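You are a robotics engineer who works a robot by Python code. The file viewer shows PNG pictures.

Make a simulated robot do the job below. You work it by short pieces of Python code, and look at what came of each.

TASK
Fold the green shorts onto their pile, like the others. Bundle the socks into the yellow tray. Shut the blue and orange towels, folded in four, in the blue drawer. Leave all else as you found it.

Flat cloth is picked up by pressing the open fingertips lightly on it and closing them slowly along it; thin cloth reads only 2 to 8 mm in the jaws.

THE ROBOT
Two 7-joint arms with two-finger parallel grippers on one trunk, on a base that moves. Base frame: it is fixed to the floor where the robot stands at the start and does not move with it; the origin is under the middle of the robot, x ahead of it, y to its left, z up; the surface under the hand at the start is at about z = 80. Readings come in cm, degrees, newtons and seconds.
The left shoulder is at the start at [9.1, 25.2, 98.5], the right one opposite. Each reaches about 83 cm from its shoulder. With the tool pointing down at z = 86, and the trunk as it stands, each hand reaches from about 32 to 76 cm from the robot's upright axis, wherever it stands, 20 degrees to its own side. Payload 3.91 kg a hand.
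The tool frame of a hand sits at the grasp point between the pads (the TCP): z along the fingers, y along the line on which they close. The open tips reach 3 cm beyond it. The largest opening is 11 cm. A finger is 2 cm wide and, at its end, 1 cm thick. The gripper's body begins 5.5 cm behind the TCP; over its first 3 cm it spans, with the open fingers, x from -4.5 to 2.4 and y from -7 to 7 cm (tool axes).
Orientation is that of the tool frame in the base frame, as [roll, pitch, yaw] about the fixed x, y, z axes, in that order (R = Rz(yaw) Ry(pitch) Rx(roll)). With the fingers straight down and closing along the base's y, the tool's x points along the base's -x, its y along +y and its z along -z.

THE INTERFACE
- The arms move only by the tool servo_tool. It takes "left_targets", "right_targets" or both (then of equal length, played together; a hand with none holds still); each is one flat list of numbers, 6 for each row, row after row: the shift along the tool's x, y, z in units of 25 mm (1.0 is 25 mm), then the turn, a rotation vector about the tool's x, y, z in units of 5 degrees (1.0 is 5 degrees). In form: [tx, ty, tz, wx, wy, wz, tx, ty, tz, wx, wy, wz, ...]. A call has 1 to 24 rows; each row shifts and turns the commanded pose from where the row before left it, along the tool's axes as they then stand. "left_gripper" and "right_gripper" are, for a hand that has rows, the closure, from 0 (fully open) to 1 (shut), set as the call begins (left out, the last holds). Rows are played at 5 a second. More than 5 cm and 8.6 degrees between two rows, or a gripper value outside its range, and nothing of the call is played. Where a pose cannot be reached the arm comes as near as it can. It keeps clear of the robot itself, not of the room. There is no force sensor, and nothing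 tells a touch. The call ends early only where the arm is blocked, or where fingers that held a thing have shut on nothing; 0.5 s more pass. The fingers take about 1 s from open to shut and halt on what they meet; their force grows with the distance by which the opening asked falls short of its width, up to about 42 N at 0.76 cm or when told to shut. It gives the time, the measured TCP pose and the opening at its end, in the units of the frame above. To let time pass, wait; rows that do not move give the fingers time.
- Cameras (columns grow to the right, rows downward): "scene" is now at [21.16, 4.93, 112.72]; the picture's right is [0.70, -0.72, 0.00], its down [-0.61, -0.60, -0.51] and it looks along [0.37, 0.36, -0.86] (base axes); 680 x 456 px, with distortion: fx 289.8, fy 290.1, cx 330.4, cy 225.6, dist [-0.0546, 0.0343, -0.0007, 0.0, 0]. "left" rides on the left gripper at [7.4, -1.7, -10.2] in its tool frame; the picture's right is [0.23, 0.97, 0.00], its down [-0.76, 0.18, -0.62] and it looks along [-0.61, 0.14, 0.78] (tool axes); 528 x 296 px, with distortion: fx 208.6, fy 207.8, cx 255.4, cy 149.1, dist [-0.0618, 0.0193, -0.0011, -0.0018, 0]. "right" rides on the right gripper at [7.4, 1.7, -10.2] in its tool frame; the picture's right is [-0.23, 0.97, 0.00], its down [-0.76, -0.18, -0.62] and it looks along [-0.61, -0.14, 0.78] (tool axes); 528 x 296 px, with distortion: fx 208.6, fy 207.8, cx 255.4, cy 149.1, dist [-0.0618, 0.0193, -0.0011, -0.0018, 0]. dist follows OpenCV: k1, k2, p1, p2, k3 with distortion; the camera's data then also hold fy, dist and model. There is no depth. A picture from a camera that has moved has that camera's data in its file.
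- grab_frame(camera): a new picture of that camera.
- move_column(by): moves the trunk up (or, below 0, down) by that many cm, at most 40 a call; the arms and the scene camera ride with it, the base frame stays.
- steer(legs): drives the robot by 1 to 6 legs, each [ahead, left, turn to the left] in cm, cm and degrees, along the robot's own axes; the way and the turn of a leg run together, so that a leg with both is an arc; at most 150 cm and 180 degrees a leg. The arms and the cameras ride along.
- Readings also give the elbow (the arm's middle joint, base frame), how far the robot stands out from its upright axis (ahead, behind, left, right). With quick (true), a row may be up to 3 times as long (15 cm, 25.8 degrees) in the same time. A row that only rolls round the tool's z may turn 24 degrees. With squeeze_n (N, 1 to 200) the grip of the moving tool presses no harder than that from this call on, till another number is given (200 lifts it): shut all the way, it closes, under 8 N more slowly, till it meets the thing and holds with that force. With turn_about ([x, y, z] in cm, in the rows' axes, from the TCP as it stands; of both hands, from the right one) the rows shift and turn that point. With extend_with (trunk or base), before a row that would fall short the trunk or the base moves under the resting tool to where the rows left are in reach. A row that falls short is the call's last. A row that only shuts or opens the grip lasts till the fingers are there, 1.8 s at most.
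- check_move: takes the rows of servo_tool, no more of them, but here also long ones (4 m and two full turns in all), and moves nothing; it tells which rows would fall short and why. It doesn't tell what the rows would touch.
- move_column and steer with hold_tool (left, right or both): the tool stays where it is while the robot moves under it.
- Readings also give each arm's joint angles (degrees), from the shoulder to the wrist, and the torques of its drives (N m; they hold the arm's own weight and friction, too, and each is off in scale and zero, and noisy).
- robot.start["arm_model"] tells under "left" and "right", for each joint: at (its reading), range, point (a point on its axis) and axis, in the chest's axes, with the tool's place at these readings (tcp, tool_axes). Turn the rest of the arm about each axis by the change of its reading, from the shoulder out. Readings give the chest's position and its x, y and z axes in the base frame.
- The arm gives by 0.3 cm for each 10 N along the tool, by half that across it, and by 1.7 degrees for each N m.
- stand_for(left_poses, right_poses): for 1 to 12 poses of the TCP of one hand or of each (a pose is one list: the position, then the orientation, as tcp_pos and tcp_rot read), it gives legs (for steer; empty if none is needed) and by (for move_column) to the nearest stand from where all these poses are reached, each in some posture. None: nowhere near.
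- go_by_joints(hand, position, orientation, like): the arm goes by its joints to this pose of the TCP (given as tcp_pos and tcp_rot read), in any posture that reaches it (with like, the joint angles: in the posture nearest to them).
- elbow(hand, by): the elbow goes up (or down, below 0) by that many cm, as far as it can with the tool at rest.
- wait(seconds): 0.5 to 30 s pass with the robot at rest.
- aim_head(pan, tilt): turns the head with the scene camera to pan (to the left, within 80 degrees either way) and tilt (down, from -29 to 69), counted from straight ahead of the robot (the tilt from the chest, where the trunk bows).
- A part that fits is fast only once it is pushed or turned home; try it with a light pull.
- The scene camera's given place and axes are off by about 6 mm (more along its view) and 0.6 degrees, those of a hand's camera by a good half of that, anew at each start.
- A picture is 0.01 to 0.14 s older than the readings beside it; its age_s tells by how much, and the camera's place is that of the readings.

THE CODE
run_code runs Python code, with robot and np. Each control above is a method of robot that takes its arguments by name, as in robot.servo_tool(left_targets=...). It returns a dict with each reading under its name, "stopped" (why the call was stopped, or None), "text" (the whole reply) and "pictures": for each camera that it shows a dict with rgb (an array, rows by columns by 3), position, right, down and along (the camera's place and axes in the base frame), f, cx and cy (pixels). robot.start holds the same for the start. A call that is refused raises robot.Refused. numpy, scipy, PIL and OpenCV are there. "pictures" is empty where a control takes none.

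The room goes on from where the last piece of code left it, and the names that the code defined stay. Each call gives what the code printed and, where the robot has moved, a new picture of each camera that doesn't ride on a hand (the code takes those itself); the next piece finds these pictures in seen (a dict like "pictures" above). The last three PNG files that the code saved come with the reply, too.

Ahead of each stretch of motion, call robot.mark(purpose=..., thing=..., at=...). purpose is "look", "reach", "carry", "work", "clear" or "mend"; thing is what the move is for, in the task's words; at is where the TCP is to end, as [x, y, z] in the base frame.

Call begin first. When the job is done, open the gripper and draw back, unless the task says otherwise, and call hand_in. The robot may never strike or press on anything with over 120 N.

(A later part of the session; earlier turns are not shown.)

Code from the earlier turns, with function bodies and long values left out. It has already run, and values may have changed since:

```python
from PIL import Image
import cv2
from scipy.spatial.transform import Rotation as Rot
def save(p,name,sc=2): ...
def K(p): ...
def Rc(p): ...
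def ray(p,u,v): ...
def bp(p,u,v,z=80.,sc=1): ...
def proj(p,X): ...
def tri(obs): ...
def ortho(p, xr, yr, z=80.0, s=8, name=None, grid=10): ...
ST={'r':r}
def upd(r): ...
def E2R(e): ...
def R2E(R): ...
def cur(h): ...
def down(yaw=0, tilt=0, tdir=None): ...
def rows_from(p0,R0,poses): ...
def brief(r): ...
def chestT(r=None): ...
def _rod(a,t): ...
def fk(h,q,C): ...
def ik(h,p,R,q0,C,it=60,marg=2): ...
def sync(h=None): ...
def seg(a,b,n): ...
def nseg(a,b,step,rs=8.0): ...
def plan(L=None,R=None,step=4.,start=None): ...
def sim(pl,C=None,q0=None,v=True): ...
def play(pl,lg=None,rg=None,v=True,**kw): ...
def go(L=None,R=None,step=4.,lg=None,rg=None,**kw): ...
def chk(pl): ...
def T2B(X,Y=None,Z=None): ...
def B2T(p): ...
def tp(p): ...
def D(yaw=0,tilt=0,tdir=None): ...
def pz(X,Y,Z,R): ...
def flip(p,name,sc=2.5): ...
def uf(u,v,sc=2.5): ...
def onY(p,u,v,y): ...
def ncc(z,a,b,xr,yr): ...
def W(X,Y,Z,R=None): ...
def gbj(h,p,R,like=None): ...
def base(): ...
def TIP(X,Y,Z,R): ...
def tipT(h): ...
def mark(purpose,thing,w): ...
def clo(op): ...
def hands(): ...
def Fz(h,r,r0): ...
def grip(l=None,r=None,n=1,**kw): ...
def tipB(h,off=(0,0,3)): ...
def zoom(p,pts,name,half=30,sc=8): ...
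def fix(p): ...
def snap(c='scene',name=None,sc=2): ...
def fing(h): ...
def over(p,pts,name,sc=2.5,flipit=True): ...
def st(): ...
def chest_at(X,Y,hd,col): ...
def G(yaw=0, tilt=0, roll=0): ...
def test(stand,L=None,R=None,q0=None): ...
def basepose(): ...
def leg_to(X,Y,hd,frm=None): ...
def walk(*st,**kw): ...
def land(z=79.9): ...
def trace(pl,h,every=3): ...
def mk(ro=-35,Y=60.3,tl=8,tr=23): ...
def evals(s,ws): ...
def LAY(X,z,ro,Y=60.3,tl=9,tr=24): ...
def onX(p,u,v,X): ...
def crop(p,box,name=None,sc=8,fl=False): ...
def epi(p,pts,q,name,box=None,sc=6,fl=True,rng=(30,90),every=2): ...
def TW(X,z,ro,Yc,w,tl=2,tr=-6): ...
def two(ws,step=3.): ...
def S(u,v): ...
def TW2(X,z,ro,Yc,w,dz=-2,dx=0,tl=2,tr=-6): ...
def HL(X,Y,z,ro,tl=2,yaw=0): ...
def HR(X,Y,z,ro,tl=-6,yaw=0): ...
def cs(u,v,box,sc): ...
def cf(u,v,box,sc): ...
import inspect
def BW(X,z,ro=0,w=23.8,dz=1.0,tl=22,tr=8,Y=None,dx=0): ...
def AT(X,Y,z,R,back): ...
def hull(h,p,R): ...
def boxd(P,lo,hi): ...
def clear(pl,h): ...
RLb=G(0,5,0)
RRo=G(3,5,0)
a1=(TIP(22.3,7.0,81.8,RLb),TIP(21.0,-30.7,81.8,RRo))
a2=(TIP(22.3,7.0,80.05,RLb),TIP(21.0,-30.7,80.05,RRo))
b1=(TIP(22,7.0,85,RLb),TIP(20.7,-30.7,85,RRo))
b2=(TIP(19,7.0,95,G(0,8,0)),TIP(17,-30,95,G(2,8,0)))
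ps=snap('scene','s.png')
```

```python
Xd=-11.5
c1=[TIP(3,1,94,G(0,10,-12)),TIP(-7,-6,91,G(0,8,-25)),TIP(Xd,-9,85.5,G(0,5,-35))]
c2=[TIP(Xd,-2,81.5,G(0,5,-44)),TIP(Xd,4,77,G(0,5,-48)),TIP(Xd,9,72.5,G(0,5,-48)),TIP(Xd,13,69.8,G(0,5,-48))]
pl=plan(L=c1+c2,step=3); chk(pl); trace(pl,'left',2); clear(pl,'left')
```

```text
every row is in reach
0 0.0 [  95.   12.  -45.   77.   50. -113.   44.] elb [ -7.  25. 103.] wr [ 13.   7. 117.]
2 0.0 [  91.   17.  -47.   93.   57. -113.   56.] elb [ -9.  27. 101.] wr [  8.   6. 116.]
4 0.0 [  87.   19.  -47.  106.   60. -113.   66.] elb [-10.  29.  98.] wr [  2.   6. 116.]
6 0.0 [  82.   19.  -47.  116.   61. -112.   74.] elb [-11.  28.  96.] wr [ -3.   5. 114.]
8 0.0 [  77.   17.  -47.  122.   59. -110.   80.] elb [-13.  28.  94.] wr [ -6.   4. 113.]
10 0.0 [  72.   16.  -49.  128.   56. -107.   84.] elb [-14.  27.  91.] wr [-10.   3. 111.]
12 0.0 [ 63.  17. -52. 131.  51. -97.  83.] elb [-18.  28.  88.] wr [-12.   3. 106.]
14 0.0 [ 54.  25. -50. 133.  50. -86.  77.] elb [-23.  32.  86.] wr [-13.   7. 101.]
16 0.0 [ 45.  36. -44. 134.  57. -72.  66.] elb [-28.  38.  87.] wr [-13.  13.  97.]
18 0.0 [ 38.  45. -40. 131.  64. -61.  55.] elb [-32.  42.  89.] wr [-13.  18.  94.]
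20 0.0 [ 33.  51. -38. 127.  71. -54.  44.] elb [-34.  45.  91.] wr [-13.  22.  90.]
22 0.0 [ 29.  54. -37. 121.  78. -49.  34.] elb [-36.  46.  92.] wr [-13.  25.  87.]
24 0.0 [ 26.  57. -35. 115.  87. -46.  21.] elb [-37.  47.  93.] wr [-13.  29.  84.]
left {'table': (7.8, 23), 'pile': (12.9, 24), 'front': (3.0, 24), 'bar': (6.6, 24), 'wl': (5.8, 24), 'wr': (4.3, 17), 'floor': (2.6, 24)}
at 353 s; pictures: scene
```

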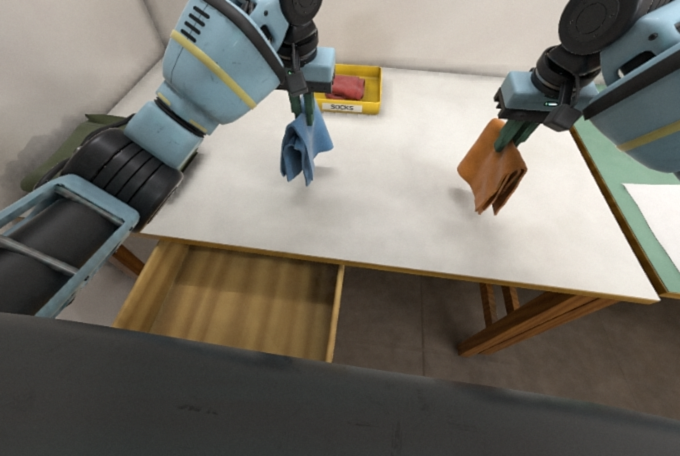

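```python
mark('carry','blue towel',c2[-1])
c1=[TIP(3,1,94,G(0,10,-12)),TIP(-7,-6,91,G(0,8,-25)),TIP(Xd,-8.5,86.5,G(0,5,-35))]
play(plan(L=c1,step=3.2)); print('elbow',B2T(np.array(ST['r']['left_elbow'])))
ps=snap('scene','s.png'); a,b=hands()
```

```text
left [27.89, 0.64, 89.02] [-144.7, 4.1, -161.5] open 0.97 err [-0.03 -0.06  0.07] q [73.6, 26.5, -65.5, 132.8, 54.9, -80.7, 91.8]
elbow [-15.65  32.39  92.51]
at 357 s; pictures: scene, s.png, h.png
```

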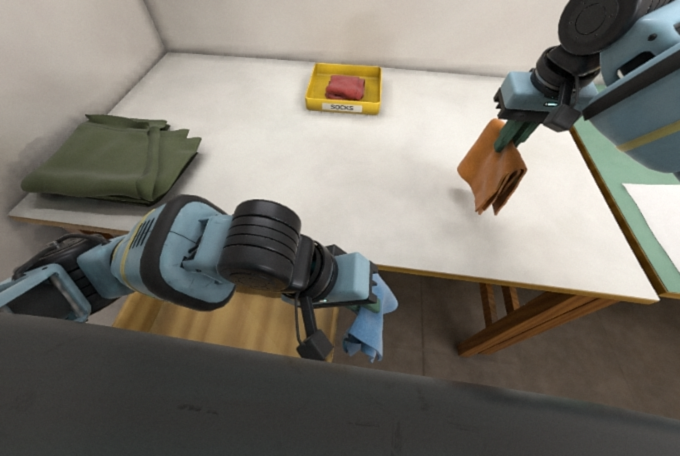

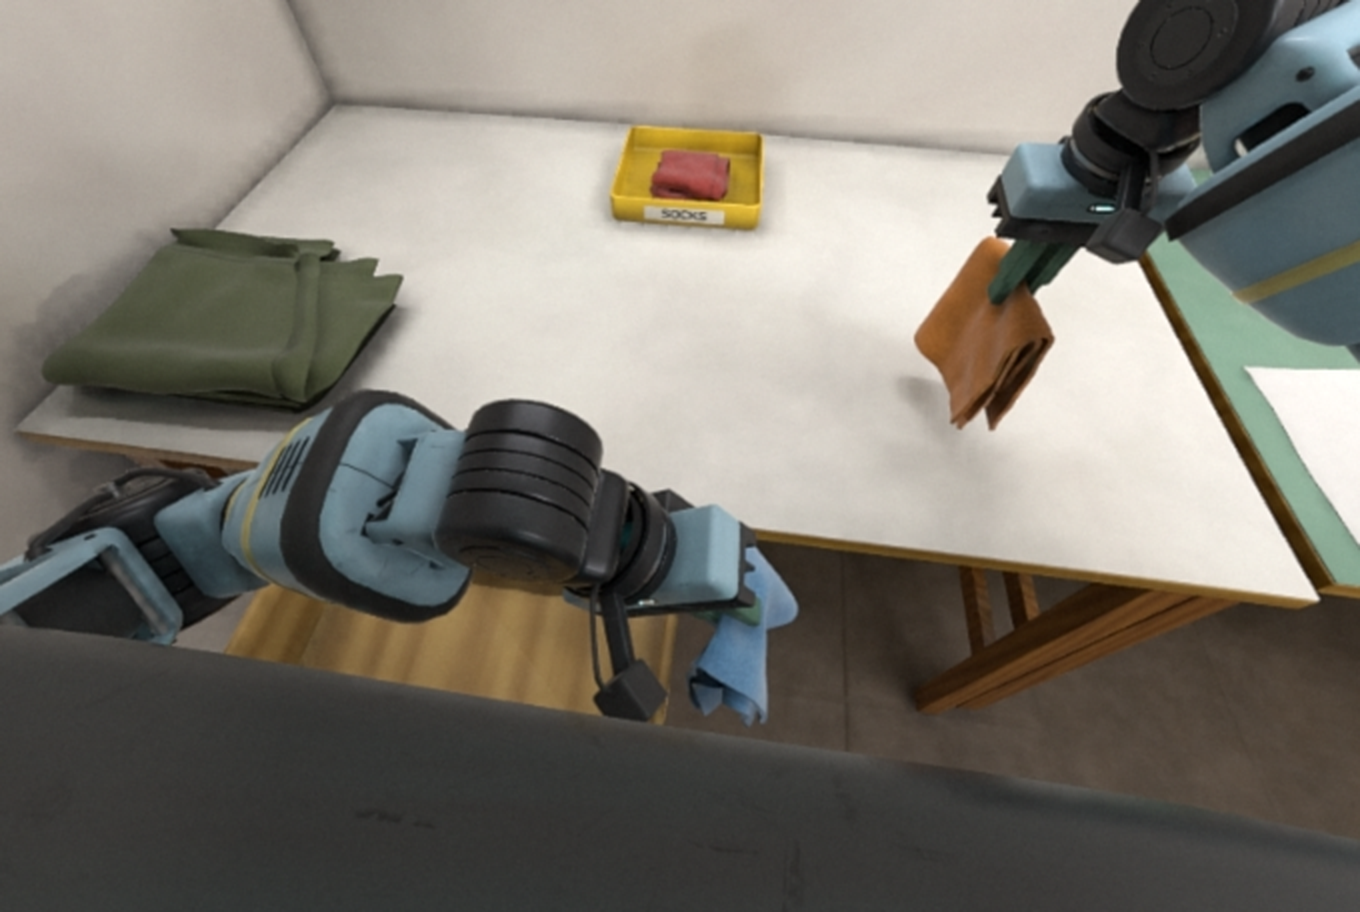

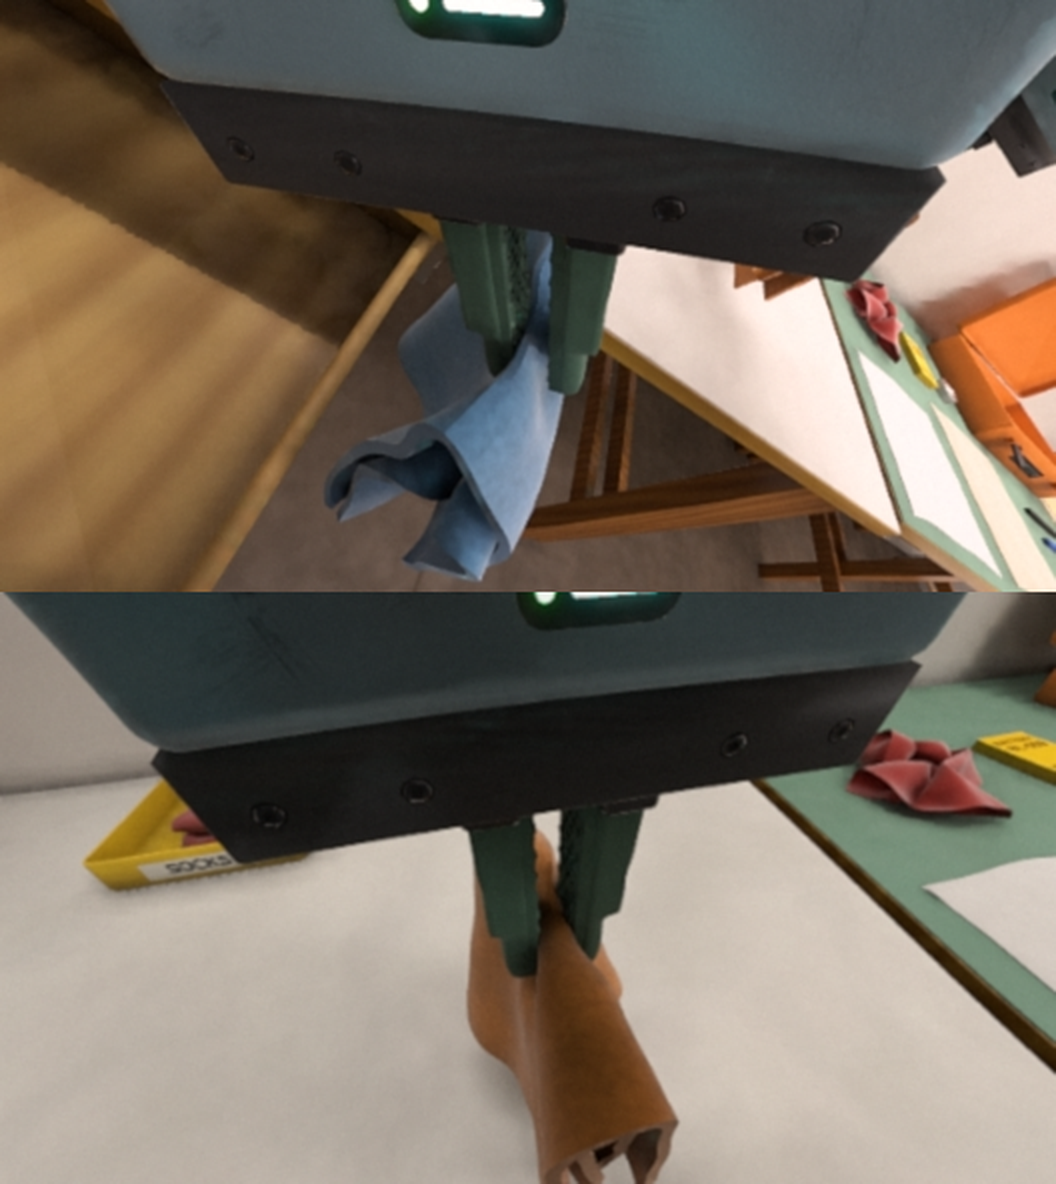

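```python
ims=[]
for z in (65,66,67,68):
    A=ortho(tp(a),(-17,0),(-5,36),z,12,None,0).astype(float); B=ortho(tp(ps),(-17,0),(-5,36),z,12,None,0).astype(float)
    def en(I):
        g=I.mean(2); g=g/ (cv2.GaussianBlur(g,(0,0),25)+5); return np.clip((g-1)*600+128,0,255)
    ims.append(np.hstack([en(A),en(B)]))
Image.fromarray(np.vstack(ims).astype(np.uint8)).save('a.png')
print(B2T(np.array(a['position'])),B2T(np.array(ps['position'])))
for z in(65,66,67,68): print(z,B2T(bp(a,*uf(170,260,2),z)),B2T(bp(a,*uf(330,340,2),z)))
for z in(75,76,77): print(z,B2T(bp(a,*uf(424,243,2),z)),B2T(bp(a,*uf(200,585,2),z)))
```

```text
[-19.95  -2.92  97.79] [-26.34  -4.11 128.77]
65 [-5.5  10.54 65.  ] [-4.86 -1.38 65.  ]
66 [-5.94 10.13 66.  ] [-5.32 -1.42 66.  ]
67 [-6.38  9.72 67.  ] [-5.78 -1.47 67.  ]
68 [-6.82  9.31 68.  ] [-6.24 -1.52 68.  ]
75 [ 0.12 -3.11 75.  ] [-20.59  -3.16  75.  ]
76 [-0.76 -3.1  76.  ] [-20.57  -3.15  76.  ]
77 [-1.64 -3.09 77.  ] [-20.54  -3.14  77.  ]
at 357 s; pictures: a.png
```

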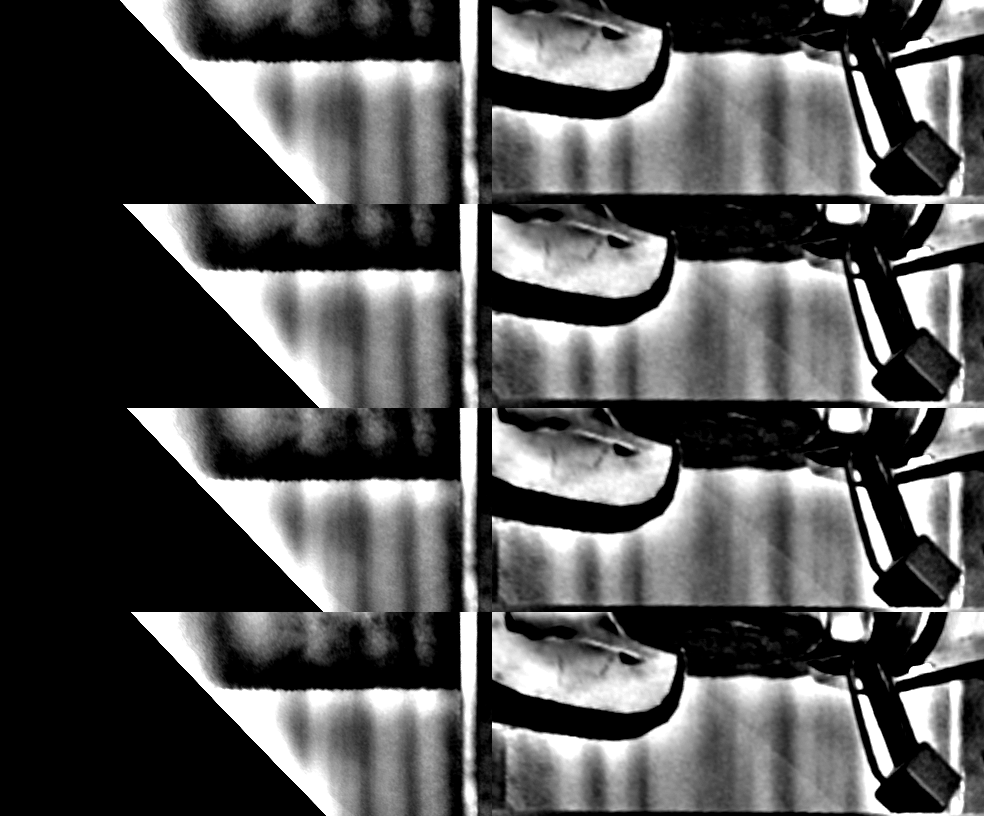

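```python
aprev=a
c2=[TIP(Xd,-6,82.5,G(0,5,-42)),TIP(Xd,-1,80.3,G(0,5,-47)),TIP(Xd,4,77,G(0,5,-48)),TIP(Xd,9,72.8,G(0,5,-48)),TIP(Xd,13,70.3,G(0,5,-48))]
pl=plan(L=c2,step=2.0); clear(pl,'left'); trace(pl,'left',4)
mark('carry','blue towel',c2[-1]); r0=ST['r']
play(pl); st(); print('elbow',B2T(np.array(ST['r']['left_elbow'])))
ps=snap('scene','s.png'); a=snap('left'); flip(a,'h.png');
```

```text
left {'table': (7.8, 16), 'pile': (12.9, 16), 'front': (3.0, 16), 'bar': (7.0, 16), 'wl': (6.0, 16), 'wr': (3.8, 5), 'floor': (3.1, 16)}
0 0.0 [ 70.  30. -65. 133.  54. -76.  89.] elb [-17.  34.  92.] wr [-13.   6. 103.]
4 0.0 [ 60.  45. -63. 133.  57. -56.  75.] elb [-24.  42.  92.] wr [-13.  13.  96.]
8 0.0 [ 55.  56. -63. 130.  67. -44.  60.] elb [-28.  46.  95.] wr [-13.  19.  93.]
12 0.0 [ 52.  63. -64. 124.  79. -35.  43.] elb [-30.  48.  97.] wr [-13.  24.  89.]
16 0.0 [ 48.  67. -64. 116.  96. -32.  21.] elb [-32.  50.  99.] wr [-13.  29.  85.]
left [21.97, 21.76, 72.26] [-131.5, 3.3, -160.7] open 0.97 err [-0.07 -0.15 -0.04] q [46.5, 66.4, -62.7, 116.0, 95.9, -32.2, 20.8]
[('l', array([-11.6 ,  12.86,  70.28]), np.float64(-0.04), array([ 21.2, -16.7, -15.4])), ('r', array([ 16.98, -29.97,  94.82]), np.float64(-0.18), array([ 0. ,  0.3, -0.6]))]
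elbow [-32.3   49.46  98.62]
at 361 s; pictures: scene, s.png, h.png
```

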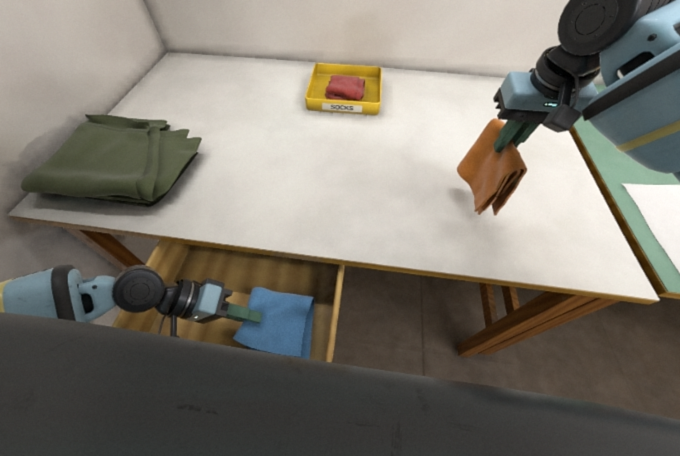

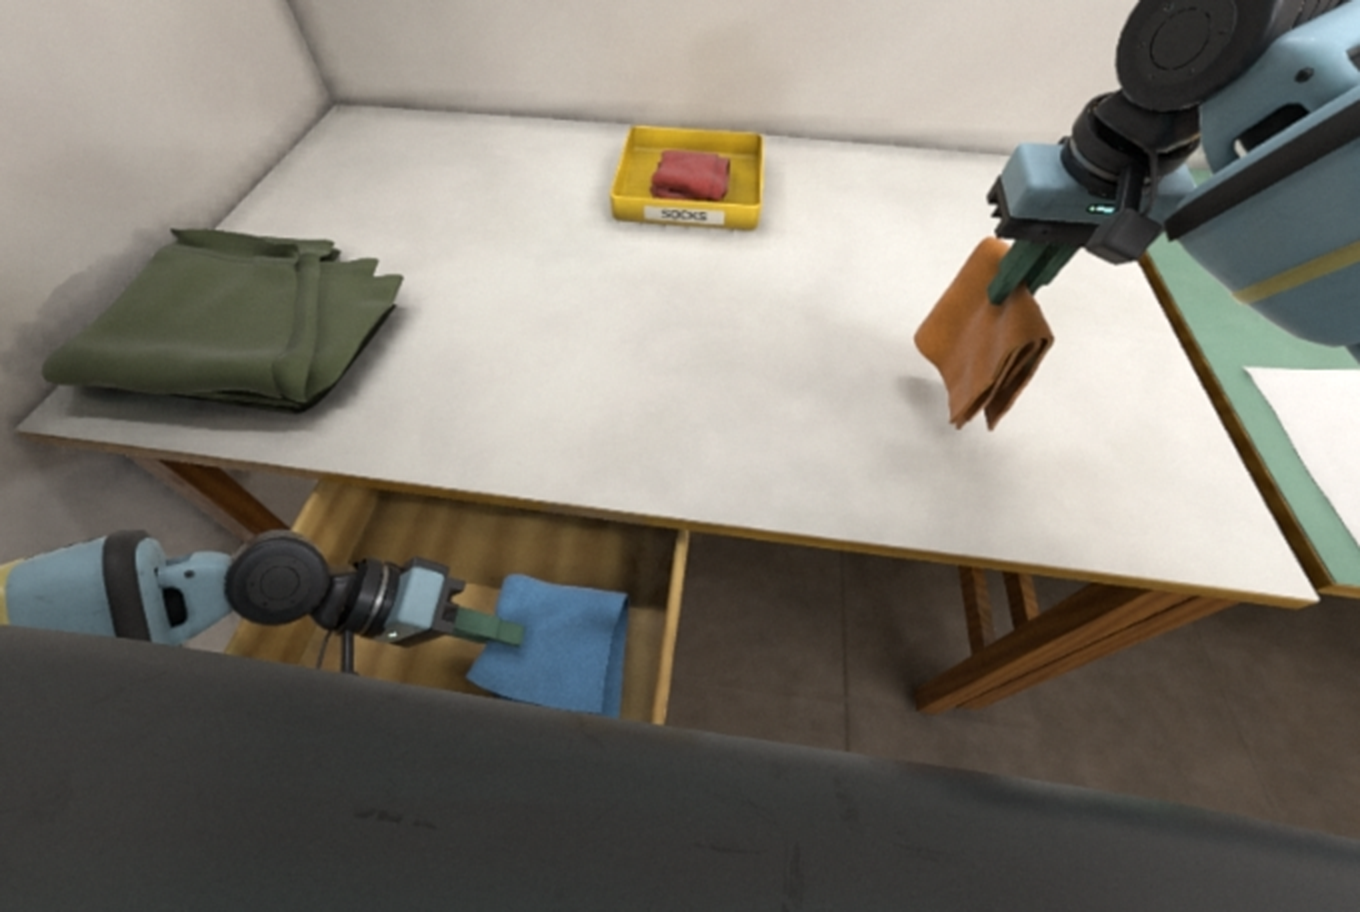

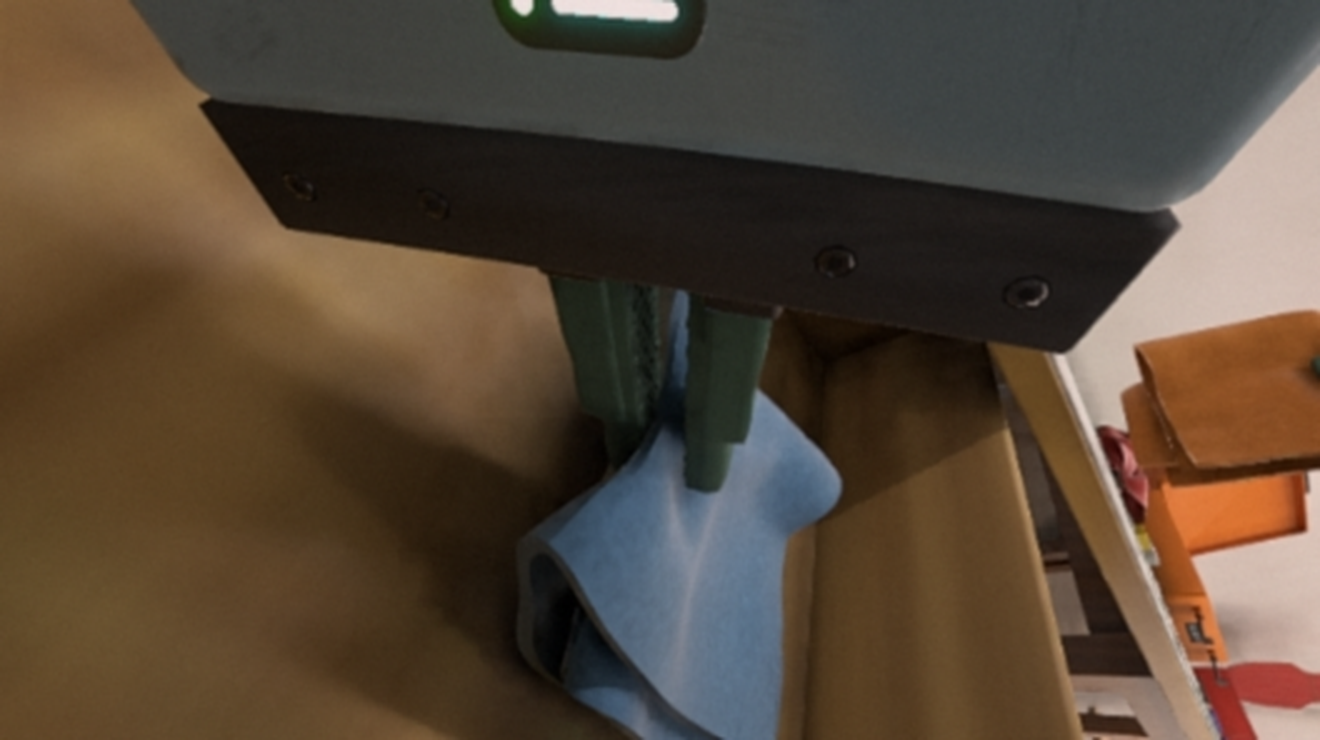

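```python
def onY(p,u,v,Y):
    q=tp(p); d=ray(q,u,v);o=np.array(q['position']); return o+d*(Y-o[1])/d[1]
for uv in [(826,362),(815,560),(808,735),(1005,420),(1080,735)]: print(uv,onY(a,*uf(*uv),-2.5))
ortho(tp(ps),(-22,2),(-8,24),67.5,25,'o.png',5);
```

```text
(826, 362) [ 8.01 -2.5  65.57]
(815, 560) [-7.16 -2.5  65.61]
(808, 735) [-15.25  -2.5   65.82]
(1005, 420) [-1.03 -2.5  75.94]
(1080, 735) [-14.5   -2.5   75.92]
at 361 s; pictures: o.png
```

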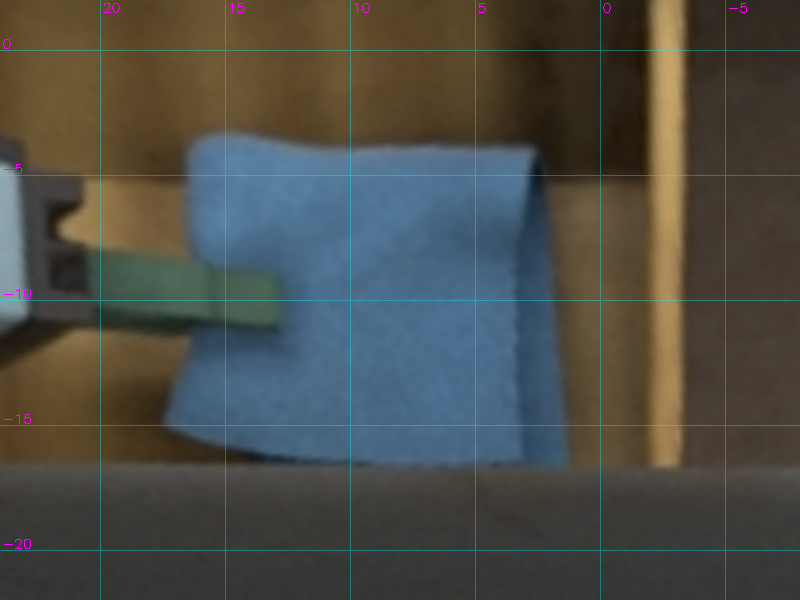

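```python
Rl=G(0,5,-48)
d1=TIP(Xd,12.9,68.0,Rl)
go(L=[d1],step=1.5,v=False)
e=[TIP(Xd,17,68.4,Rl),TIP(Xd,18.5,72,Rl),TIP(Xd-1,19.5,80,G(5,5,-55))]
pl=plan(L=e,step=2.2); clear(pl,'left')
mark('clear','blue towel',e[-1])
grip(l=clo(2.6))
play(pl)
ps=snap('scene','s.png'); a=snap('left'); flip(a,'h.png'); ortho(tp(ps),(-22,2),(-8,24),66.8,25,'o.png',5);
```

```text
left {'table': (7.8, 3), 'pile': (12.2, 3), 'front': (2.7, 0), 'bar': (5.4, 0), 'wl': (1.7, 1), 'wr': (16.1, 0), 'floor': (1.0, 0)}
t 362.5 open 2.54 0.97 None
left [19.03, 27.89, 81.61] [-124.8, 3.0, -155.1] open 2.57 err [-0.05 -0.14 -0.1 ] q [37.4, 87.0, -51.5, 124.6, 134.1, -28.7, -5.6]
at 365 s; pictures: scene, s.png, h.png, o.png
```

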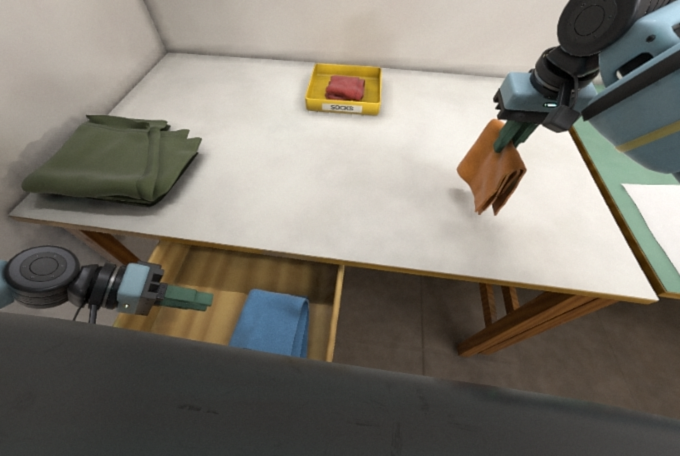

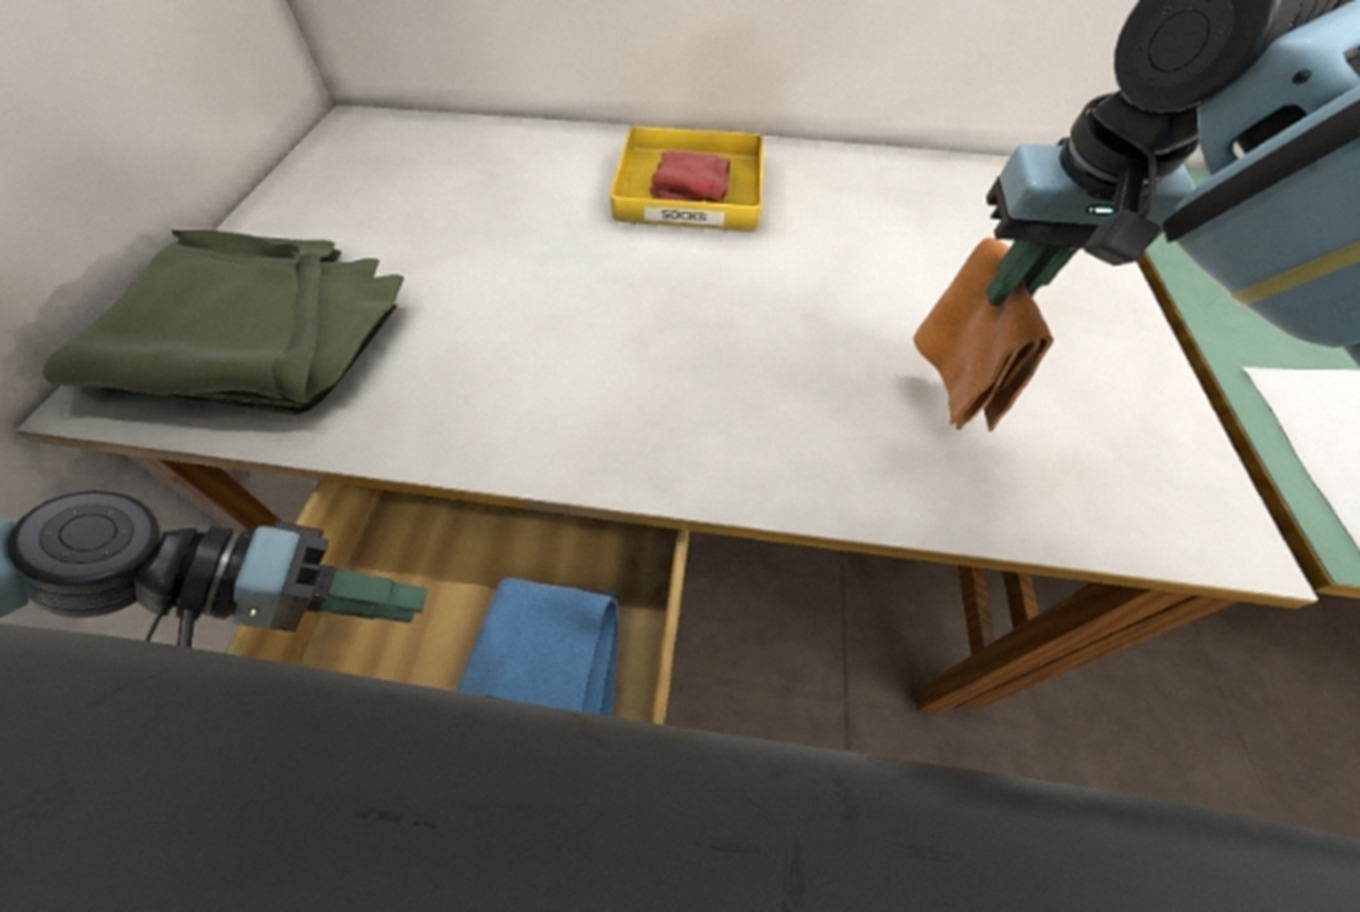

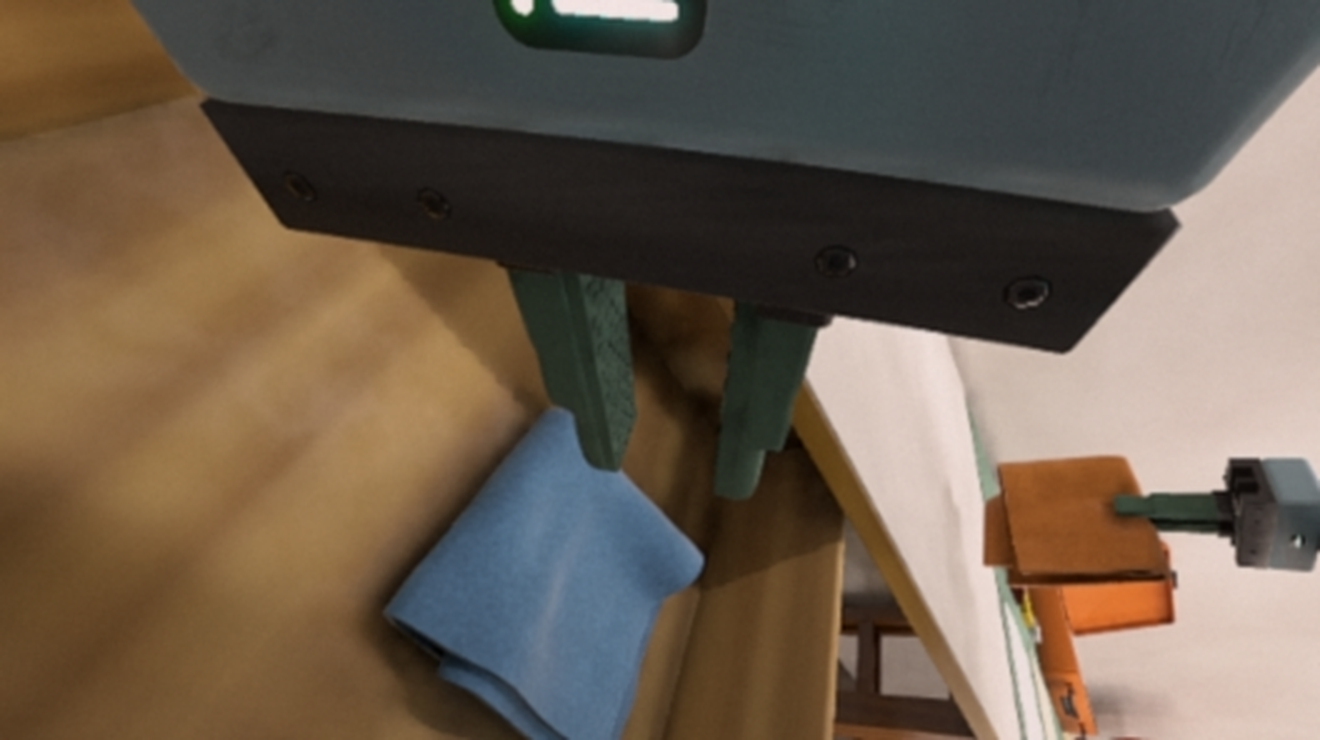

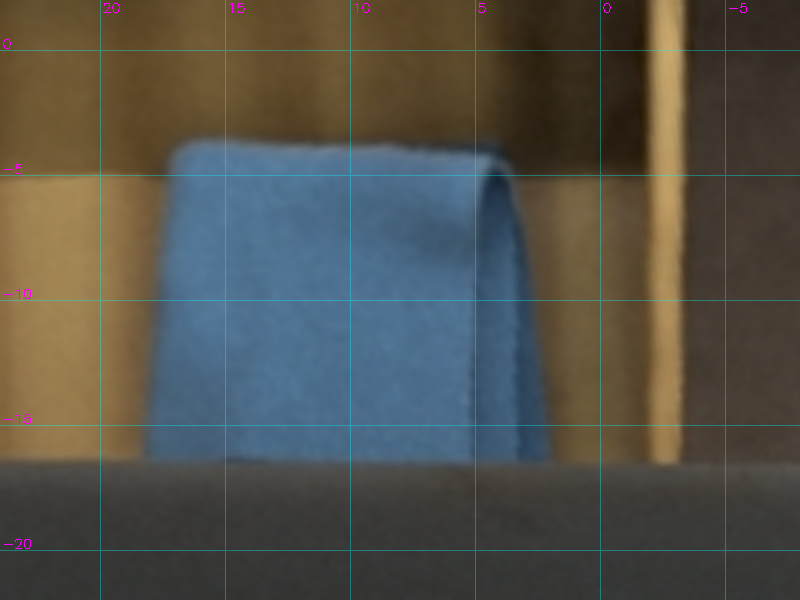

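```python
crop(ps,(440,100,560,230),'a.png',7); crop(a,(380,165,500,260),'b.png',8,True)
ortho(tp(a),(-24,2),(-6,26),67,25,'o.png',5);
```

```text
at 365 s; pictures: a.png, b.png, o.png
```

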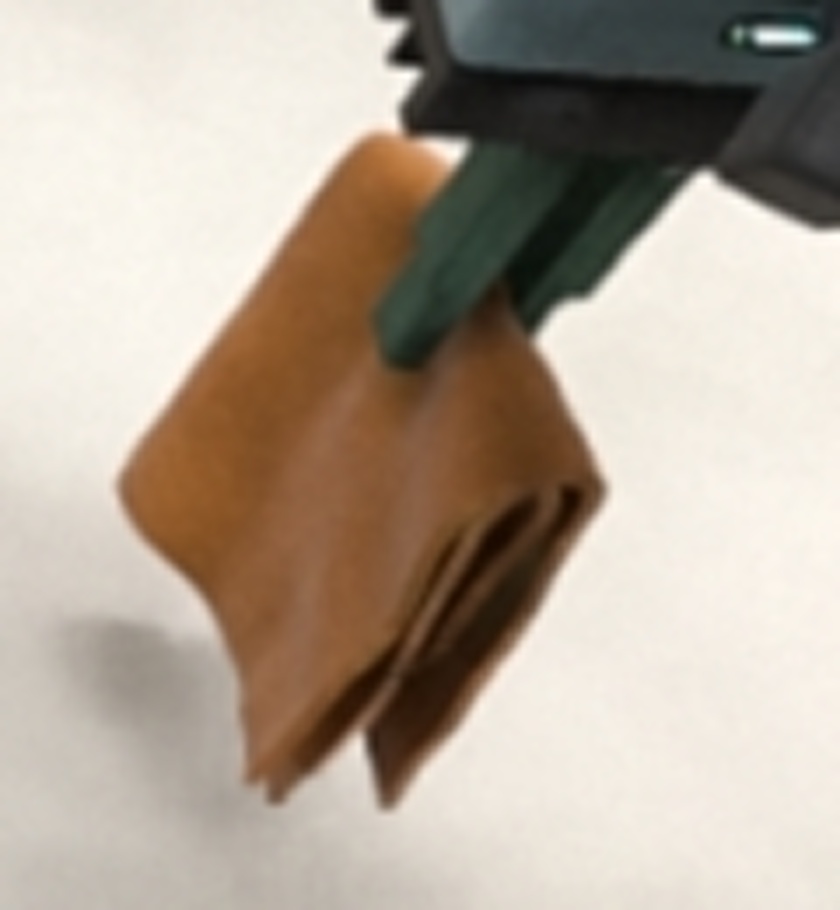

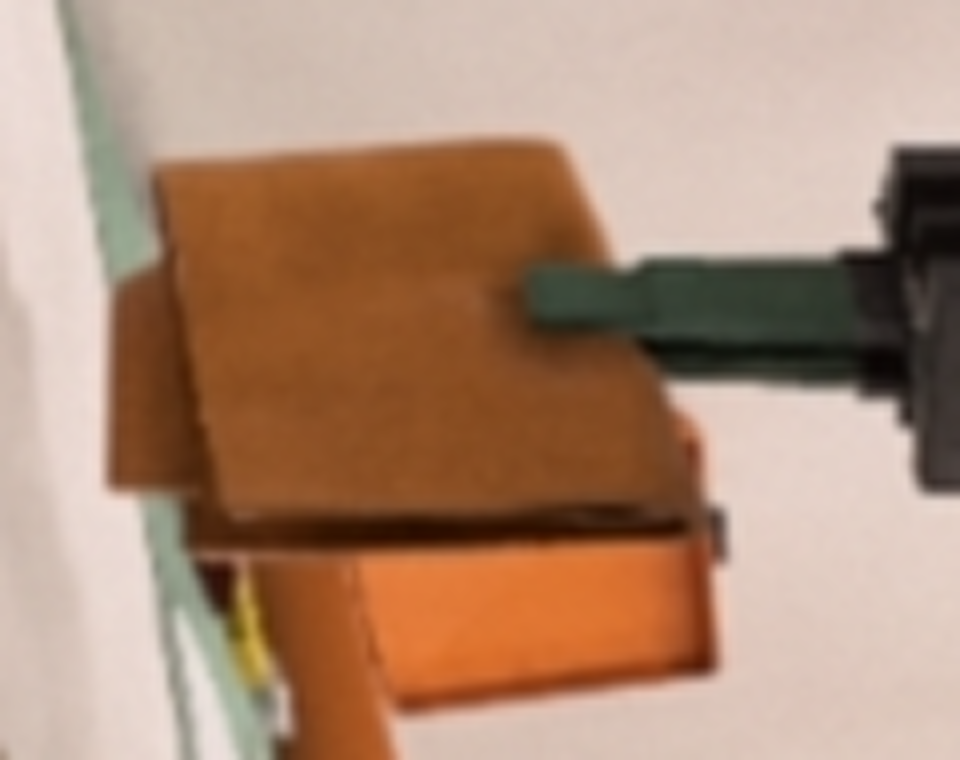

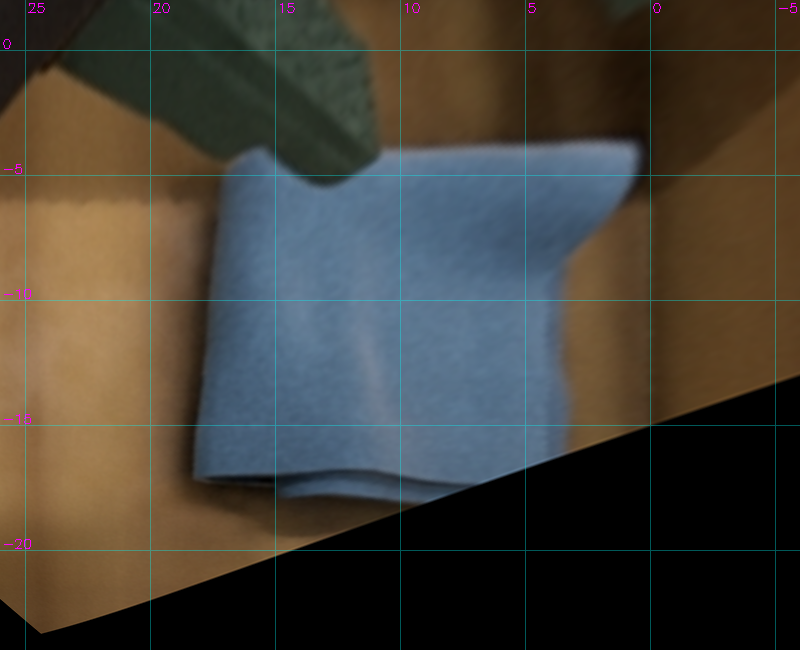

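```python
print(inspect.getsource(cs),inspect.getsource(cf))
bs=(440,100,560,230); bl=(380,165,500,260)
for nm,s_,l_ in [('+Y outer near',(250,780),(228,515)),('+Y inner near',(275,800),(190,548)),('-Y near',(388,808),(110,488)),('+Y far',(118,487),(155,170)),('ridge far',(385,130),(560,143)),('ridge near',(603,488),(700,520)),('finger tip',(400,362),(528,295))]:
    X,e=tri([(ps,*cs(*s_,bs,7)),(a,*cf(*l_,bl,8))]); print(nm,B2T(X),e)
```

```text
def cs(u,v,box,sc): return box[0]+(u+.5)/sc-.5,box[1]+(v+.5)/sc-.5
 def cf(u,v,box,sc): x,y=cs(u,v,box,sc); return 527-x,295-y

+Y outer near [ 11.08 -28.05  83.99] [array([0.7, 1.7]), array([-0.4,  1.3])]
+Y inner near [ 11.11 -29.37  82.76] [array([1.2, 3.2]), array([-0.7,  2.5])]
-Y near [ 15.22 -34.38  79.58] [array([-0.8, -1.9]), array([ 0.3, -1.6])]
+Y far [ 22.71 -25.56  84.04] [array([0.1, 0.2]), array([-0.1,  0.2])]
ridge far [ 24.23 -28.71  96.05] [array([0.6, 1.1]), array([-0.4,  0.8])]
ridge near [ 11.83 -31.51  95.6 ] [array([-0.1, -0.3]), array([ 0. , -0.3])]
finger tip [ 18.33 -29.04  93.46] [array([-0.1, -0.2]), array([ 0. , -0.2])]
at 365 s; pictures: none, as the robot has not moved
```

```python
Rh2=G(90,-15,-72)
lp=[TIP(-19,23,84.5,G(22,0,-72)),TIP(-33,24,84.5,G(48,-5,-74)),TIP(-35,20,76,G(80,-12,-73)),AT(-30.5,16.4,70.7,Rh2,-3.0)]
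pl=plan(L=lp,step=4); chk(pl); trace(pl,'left',3); clear(pl,'left')
Xo=-14.
rp=[TIP(10,-20,95,G(55,8,0)),TIP(2,-2,94,G(120,8,-15)),TIP(-8,20,91.5,G(165,6,-42)),TIP(Xo,39,87,G(180,5,-55))]
rq=[TIP(Xo,38,82,G(180,5,-55)),TIP(Xo,33,80,G(180,5,-52)),TIP(Xo,29,76.5,G(180,5,-48)),TIP(Xo,25,72.3,G(180,5,-44)),TIP(Xo,22.5,69.3,G(180,5,-41))]
p2=plan(R=rp+rq,step=4); chk(p2); trace(p2,'right',3); clear(p2,'right')
```

```text
left hand would fall short: row 13 (row 13: the arm would meet the robot's body; short by 0.9 cm and 1.0 degrees; the last pose is in reach with the trunk moved by 5.0 cm; with extend_with the robot looks for a place from which the rows are in reach)
0 0.0 [ 50.  94. -71. 126. 162. -27. -33.] elb [-38.  53. 113.] wr [-20.  39.  92.]
3 0.0 [ 117.  121. -142.  132.  159.  -39.  -37.] elb [-54.  50. 111.] wr [-32.  42.  91.]
6 1.3 [ 104.  145. -145.  135.  159.  -46.  -50.] elb [-65.  41. 117.] wr [-46.  41.  92.]
9 8.0 [  99.  145. -145.  139.  158.  -32.  -42.] elb [-65.  41. 119.] wr [-47.  39.  94.]
12 14.4 [ 104.  145. -145.  142.  137.  -23.  -10.] elb [-65.  41. 117.] wr [-44.  38.  94.]
left {'table': (12.7, 0), 'pile': (16.8, 0), 'front': (3.4, 4), 'bar': (2.0, 12), 'wl': (4.5, 3), 'wr': (20.1, 12), 'floor': (9.4, 12)}
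right hand would fall short: row 17, 18, 19, 20, 21, 22 (row 17: the arm would meet the robot's body; short by 2.6 cm and 3.0 degrees; another posture of the arm reaches the last pose; with extend_with the robot looks for a place from which the rows are in reach)
0 0.0 [ 100.   32.  -54.   82.   66. -106.   30.] elb [-10. -46. 106.] wr [ 13. -29. 117.]
3 0.0 [  99.   31.  -56.   89.   70. -106.   16.] elb [-10. -46. 105.] wr [ 10. -26. 117.]
6 0.0 [  99.   29.  -57.   94.   74. -106.    1.] elb [-10. -45. 105.] wr [  8. -23. 117.]
9 0.0 [  99.   25.  -60.  100.   73. -103.  -11.] elb [ -9. -42. 105.] wr [  5. -17. 116.]
12 0.0 [  99.   20.  -63.  103.   71. -100.  -24.] elb [ -8. -39. 104.] wr [  1. -12. 116.]
15 0.0 [100.  14. -67. 104.  70. -96. -39.] elb [ -7. -36. 104.] wr [ -1.  -7. 115.]
18 0.0 [ 97.   7. -71. 106.  63. -84. -49.] elb [ -7. -31. 102.] wr [ -6.  -2. 112.]
21 0.0 [ 93.  -2. -76. 101.  58. -71. -64.] elb [ -8. -26. 100.] wr [ -9.   3. 109.]
24 0.0 [ 90. -13. -80.  88.  56. -58. -77.] elb [-11. -20.  99.] wr [-11.  10. 105.]
27 8.5 [ 73. -21. -68.  72.  47. -55. -97.] elb [-17. -16.  93.] wr [-8. 13. 99.]
30 20.1 [  43.  -21.  -49.   65.   42.  -66. -134.] elb [-29. -16.  85.] wr [-10.   8.  82.]
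33 0.0 [ 80. -20. -91.  69.  62. -39. -97.] elb [-15. -16.  95.] wr [-12.  14.  92.]
36 0.0 [ 79. -12. -95.  75.  60. -40. -95.] elb [-14. -21.  93.] wr [-12.  10.  88.]
37 0.0 [ 77.  -9. -97.  75.  59. -41. -96.] elb [-14. -22.  92.] wr [-12.   8.  86.]
right {'table': (3.3, 36), 'pile': (8.8, 30), 'front': (7.1, 37), 'bar': (8.3, 37), 'wl': (3.8, 31), 'wr': (9.5, 37), 'floor': (2.3, 37)}
at 365 s; pictures: scene
```

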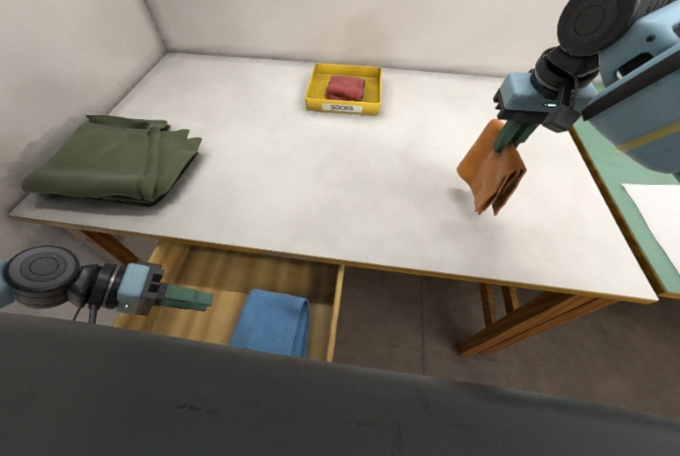

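```python
bp_=basepose(); ax=T2B(float(bp_[0]),float(bp_[1]),0.)
def rel(ws,ang,dx=0,dy=0):
    Rz=Rot.from_euler('z',-ang,degrees=True); sh=T2B(float(dx),float(dy),0.)-T2B(0.,0.,0.)
    return [(Rz.apply(p-sh-ax)+ax,Rz*R) for p,R in ws]
ang=18
lp=[TIP(-27,27,84.5,G(35,0,-72)),TIP(-34,24,84,G(55,-5,-74)),TIP(-35,20,76,G(80,-12,-73)),AT(-30.5,16.4,70.7,Rh2,-3.0),AT(-30.5,16.4,70.7,Rh2,2.0),AT(-3.4,16.4,70.7,Rh2,2.0)]
pl=plan(L=rel(lp,ang),step=4); chk(pl); trace(pl,'left',3)
rp=[TIP(12,2,95,G(75,8,0)),TIP(2,16,94,G(130,8,-18)),TIP(-8,30,91.5,G(167,6,-42)),TIP(Xo,40,87,G(180,5,-55))]
p2=plan(R=rel(rp+rq,ang),step=4); chk(p2); trace(p2,'right',3)
```

```text
every row is in reach
0 0.0 [ 33.  92. -52. 126. 158. -27. -28.] elb [-37.  53. 112.] wr [-19.  38.  92.]
3 0.1 [ 119.  110. -145.  133.  162.  -32.  -39.] elb [-49.  52. 110.] wr [-28.  39.  91.]
6 3.2 [ 106.  122. -145.  142.  162.  -23.  -45.] elb [-55.  49. 114.] wr [-37.  37.  92.]
9 8.5 [ 102.  110. -145.  142.  162.   -7.  -34.] elb [-49.  52. 113.] wr [-35.  35.  91.]
12 0.0 [  51.   55. -122.  122.   96.   70.   28.] elb [-32.  46.  93.] wr [-41.  21.  77.]
15 0.0 [  61.   50. -114.  119.  112.   60.   26.] elb [-27.  44.  93.] wr [-30.  18.  77.]
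18 0.0 [  71.   42. -108.  109.  125.   51.   27.] elb [-21.  40.  93.] wr [-18.  14.  77.]
19 0.0 [  73.   39. -106.  104.  128.   47.   28.] elb [-19.  39.  93.] wr [-15.  13.  77.]
every row is in reach
0 0.0 [ 100.   31.  -55.   82.   66. -106.   30.] elb [-10. -46. 106.] wr [ 13. -29. 117.]
3 0.0 [ 100.   28.  -57.   86.   69. -105.   16.] elb [ -9. -44. 106.] wr [ 11. -24. 117.]
6 0.0 [ 101.   23.  -59.   88.   73. -105.    0.] elb [ -8. -41. 106.] wr [ 10. -19. 117.]
9 0.0 [ 101.   19.  -62.   93.   70. -101.  -12.] elb [ -8. -39. 105.] wr [  6. -13. 116.]
12 0.0 [101.  14. -66.  96.  67. -96. -25.] elb [ -7. -36. 105.] wr [  3.  -8. 115.]
15 0.0 [101.   8. -70.  97.  63. -88. -38.] elb [ -7. -33. 105.] wr [ -0.  -4. 114.]
18 0.0 [ 98.   3. -74.  97.  56. -75. -50.] elb [ -7. -29. 103.] wr [ -3.   0. 110.]
21 0.0 [ 94.  -4. -78.  90.  51. -59. -64.] elb [ -9. -25. 100.] wr [ -5.   5. 106.]
24 0.0 [ 88. -13. -82.  75.  51. -41. -77.] elb [-11. -20.  98.] wr [ -5.  10. 100.]
27 0.0 [ 83.  -6. -85.  81.  46. -39. -76.] elb [-12. -24.  95.] wr [-7.  6. 94.]
30 0.0 [ 80.   3. -88.  90.  44. -42. -74.] elb [-12. -29.  93.] wr [-8.  2. 91.]
33 0.0 [ 76.   9. -92.  93.  43. -43. -75.] elb [-14. -33.  91.] wr [-10.  -3.  86.]
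at 365 s; pictures: scene
```

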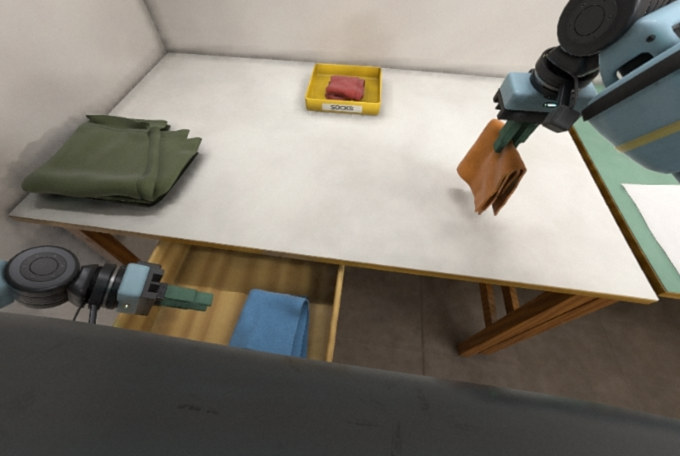

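```python
w=TIP(-14,20,85,G(6,2,-68))
mark('clear','blue drawer',w)
go(L=[w],step=3,lg=clo(4.2))
mark('carry','orange towel',TIP(21.7,-9.5,95,G(20,8,0)))
walk((float(bp_[0]),float(bp_[1]),18))
ps=snap('scene','s.png'); a,b=hands(); print(B2T(np.array(ST['r']['left_elbow'])),B2T(np.array(ST['r']['right_elbow'])))
```

```text
left [17.46, 28.36, 86.01] [-111.7, 0.6, -156.3] open 4.16 err [-0.03 -0.1  -0.11] q [61.8, 92.6, -77.0, 123.5, 164.6, -39.1, -31.3]
walk [[0.0, 0.0, 18.2]] None -> [-45.79  -5.36  18.16] tips [-23.48  28.54  84.91] [21.65 -9.07 94.84] open 4.16 0.95
[-56.2   53.08 112.1 ] [  0.74 -32.76 105.81]
at 368 s; pictures: scene, s.png, h.png
```

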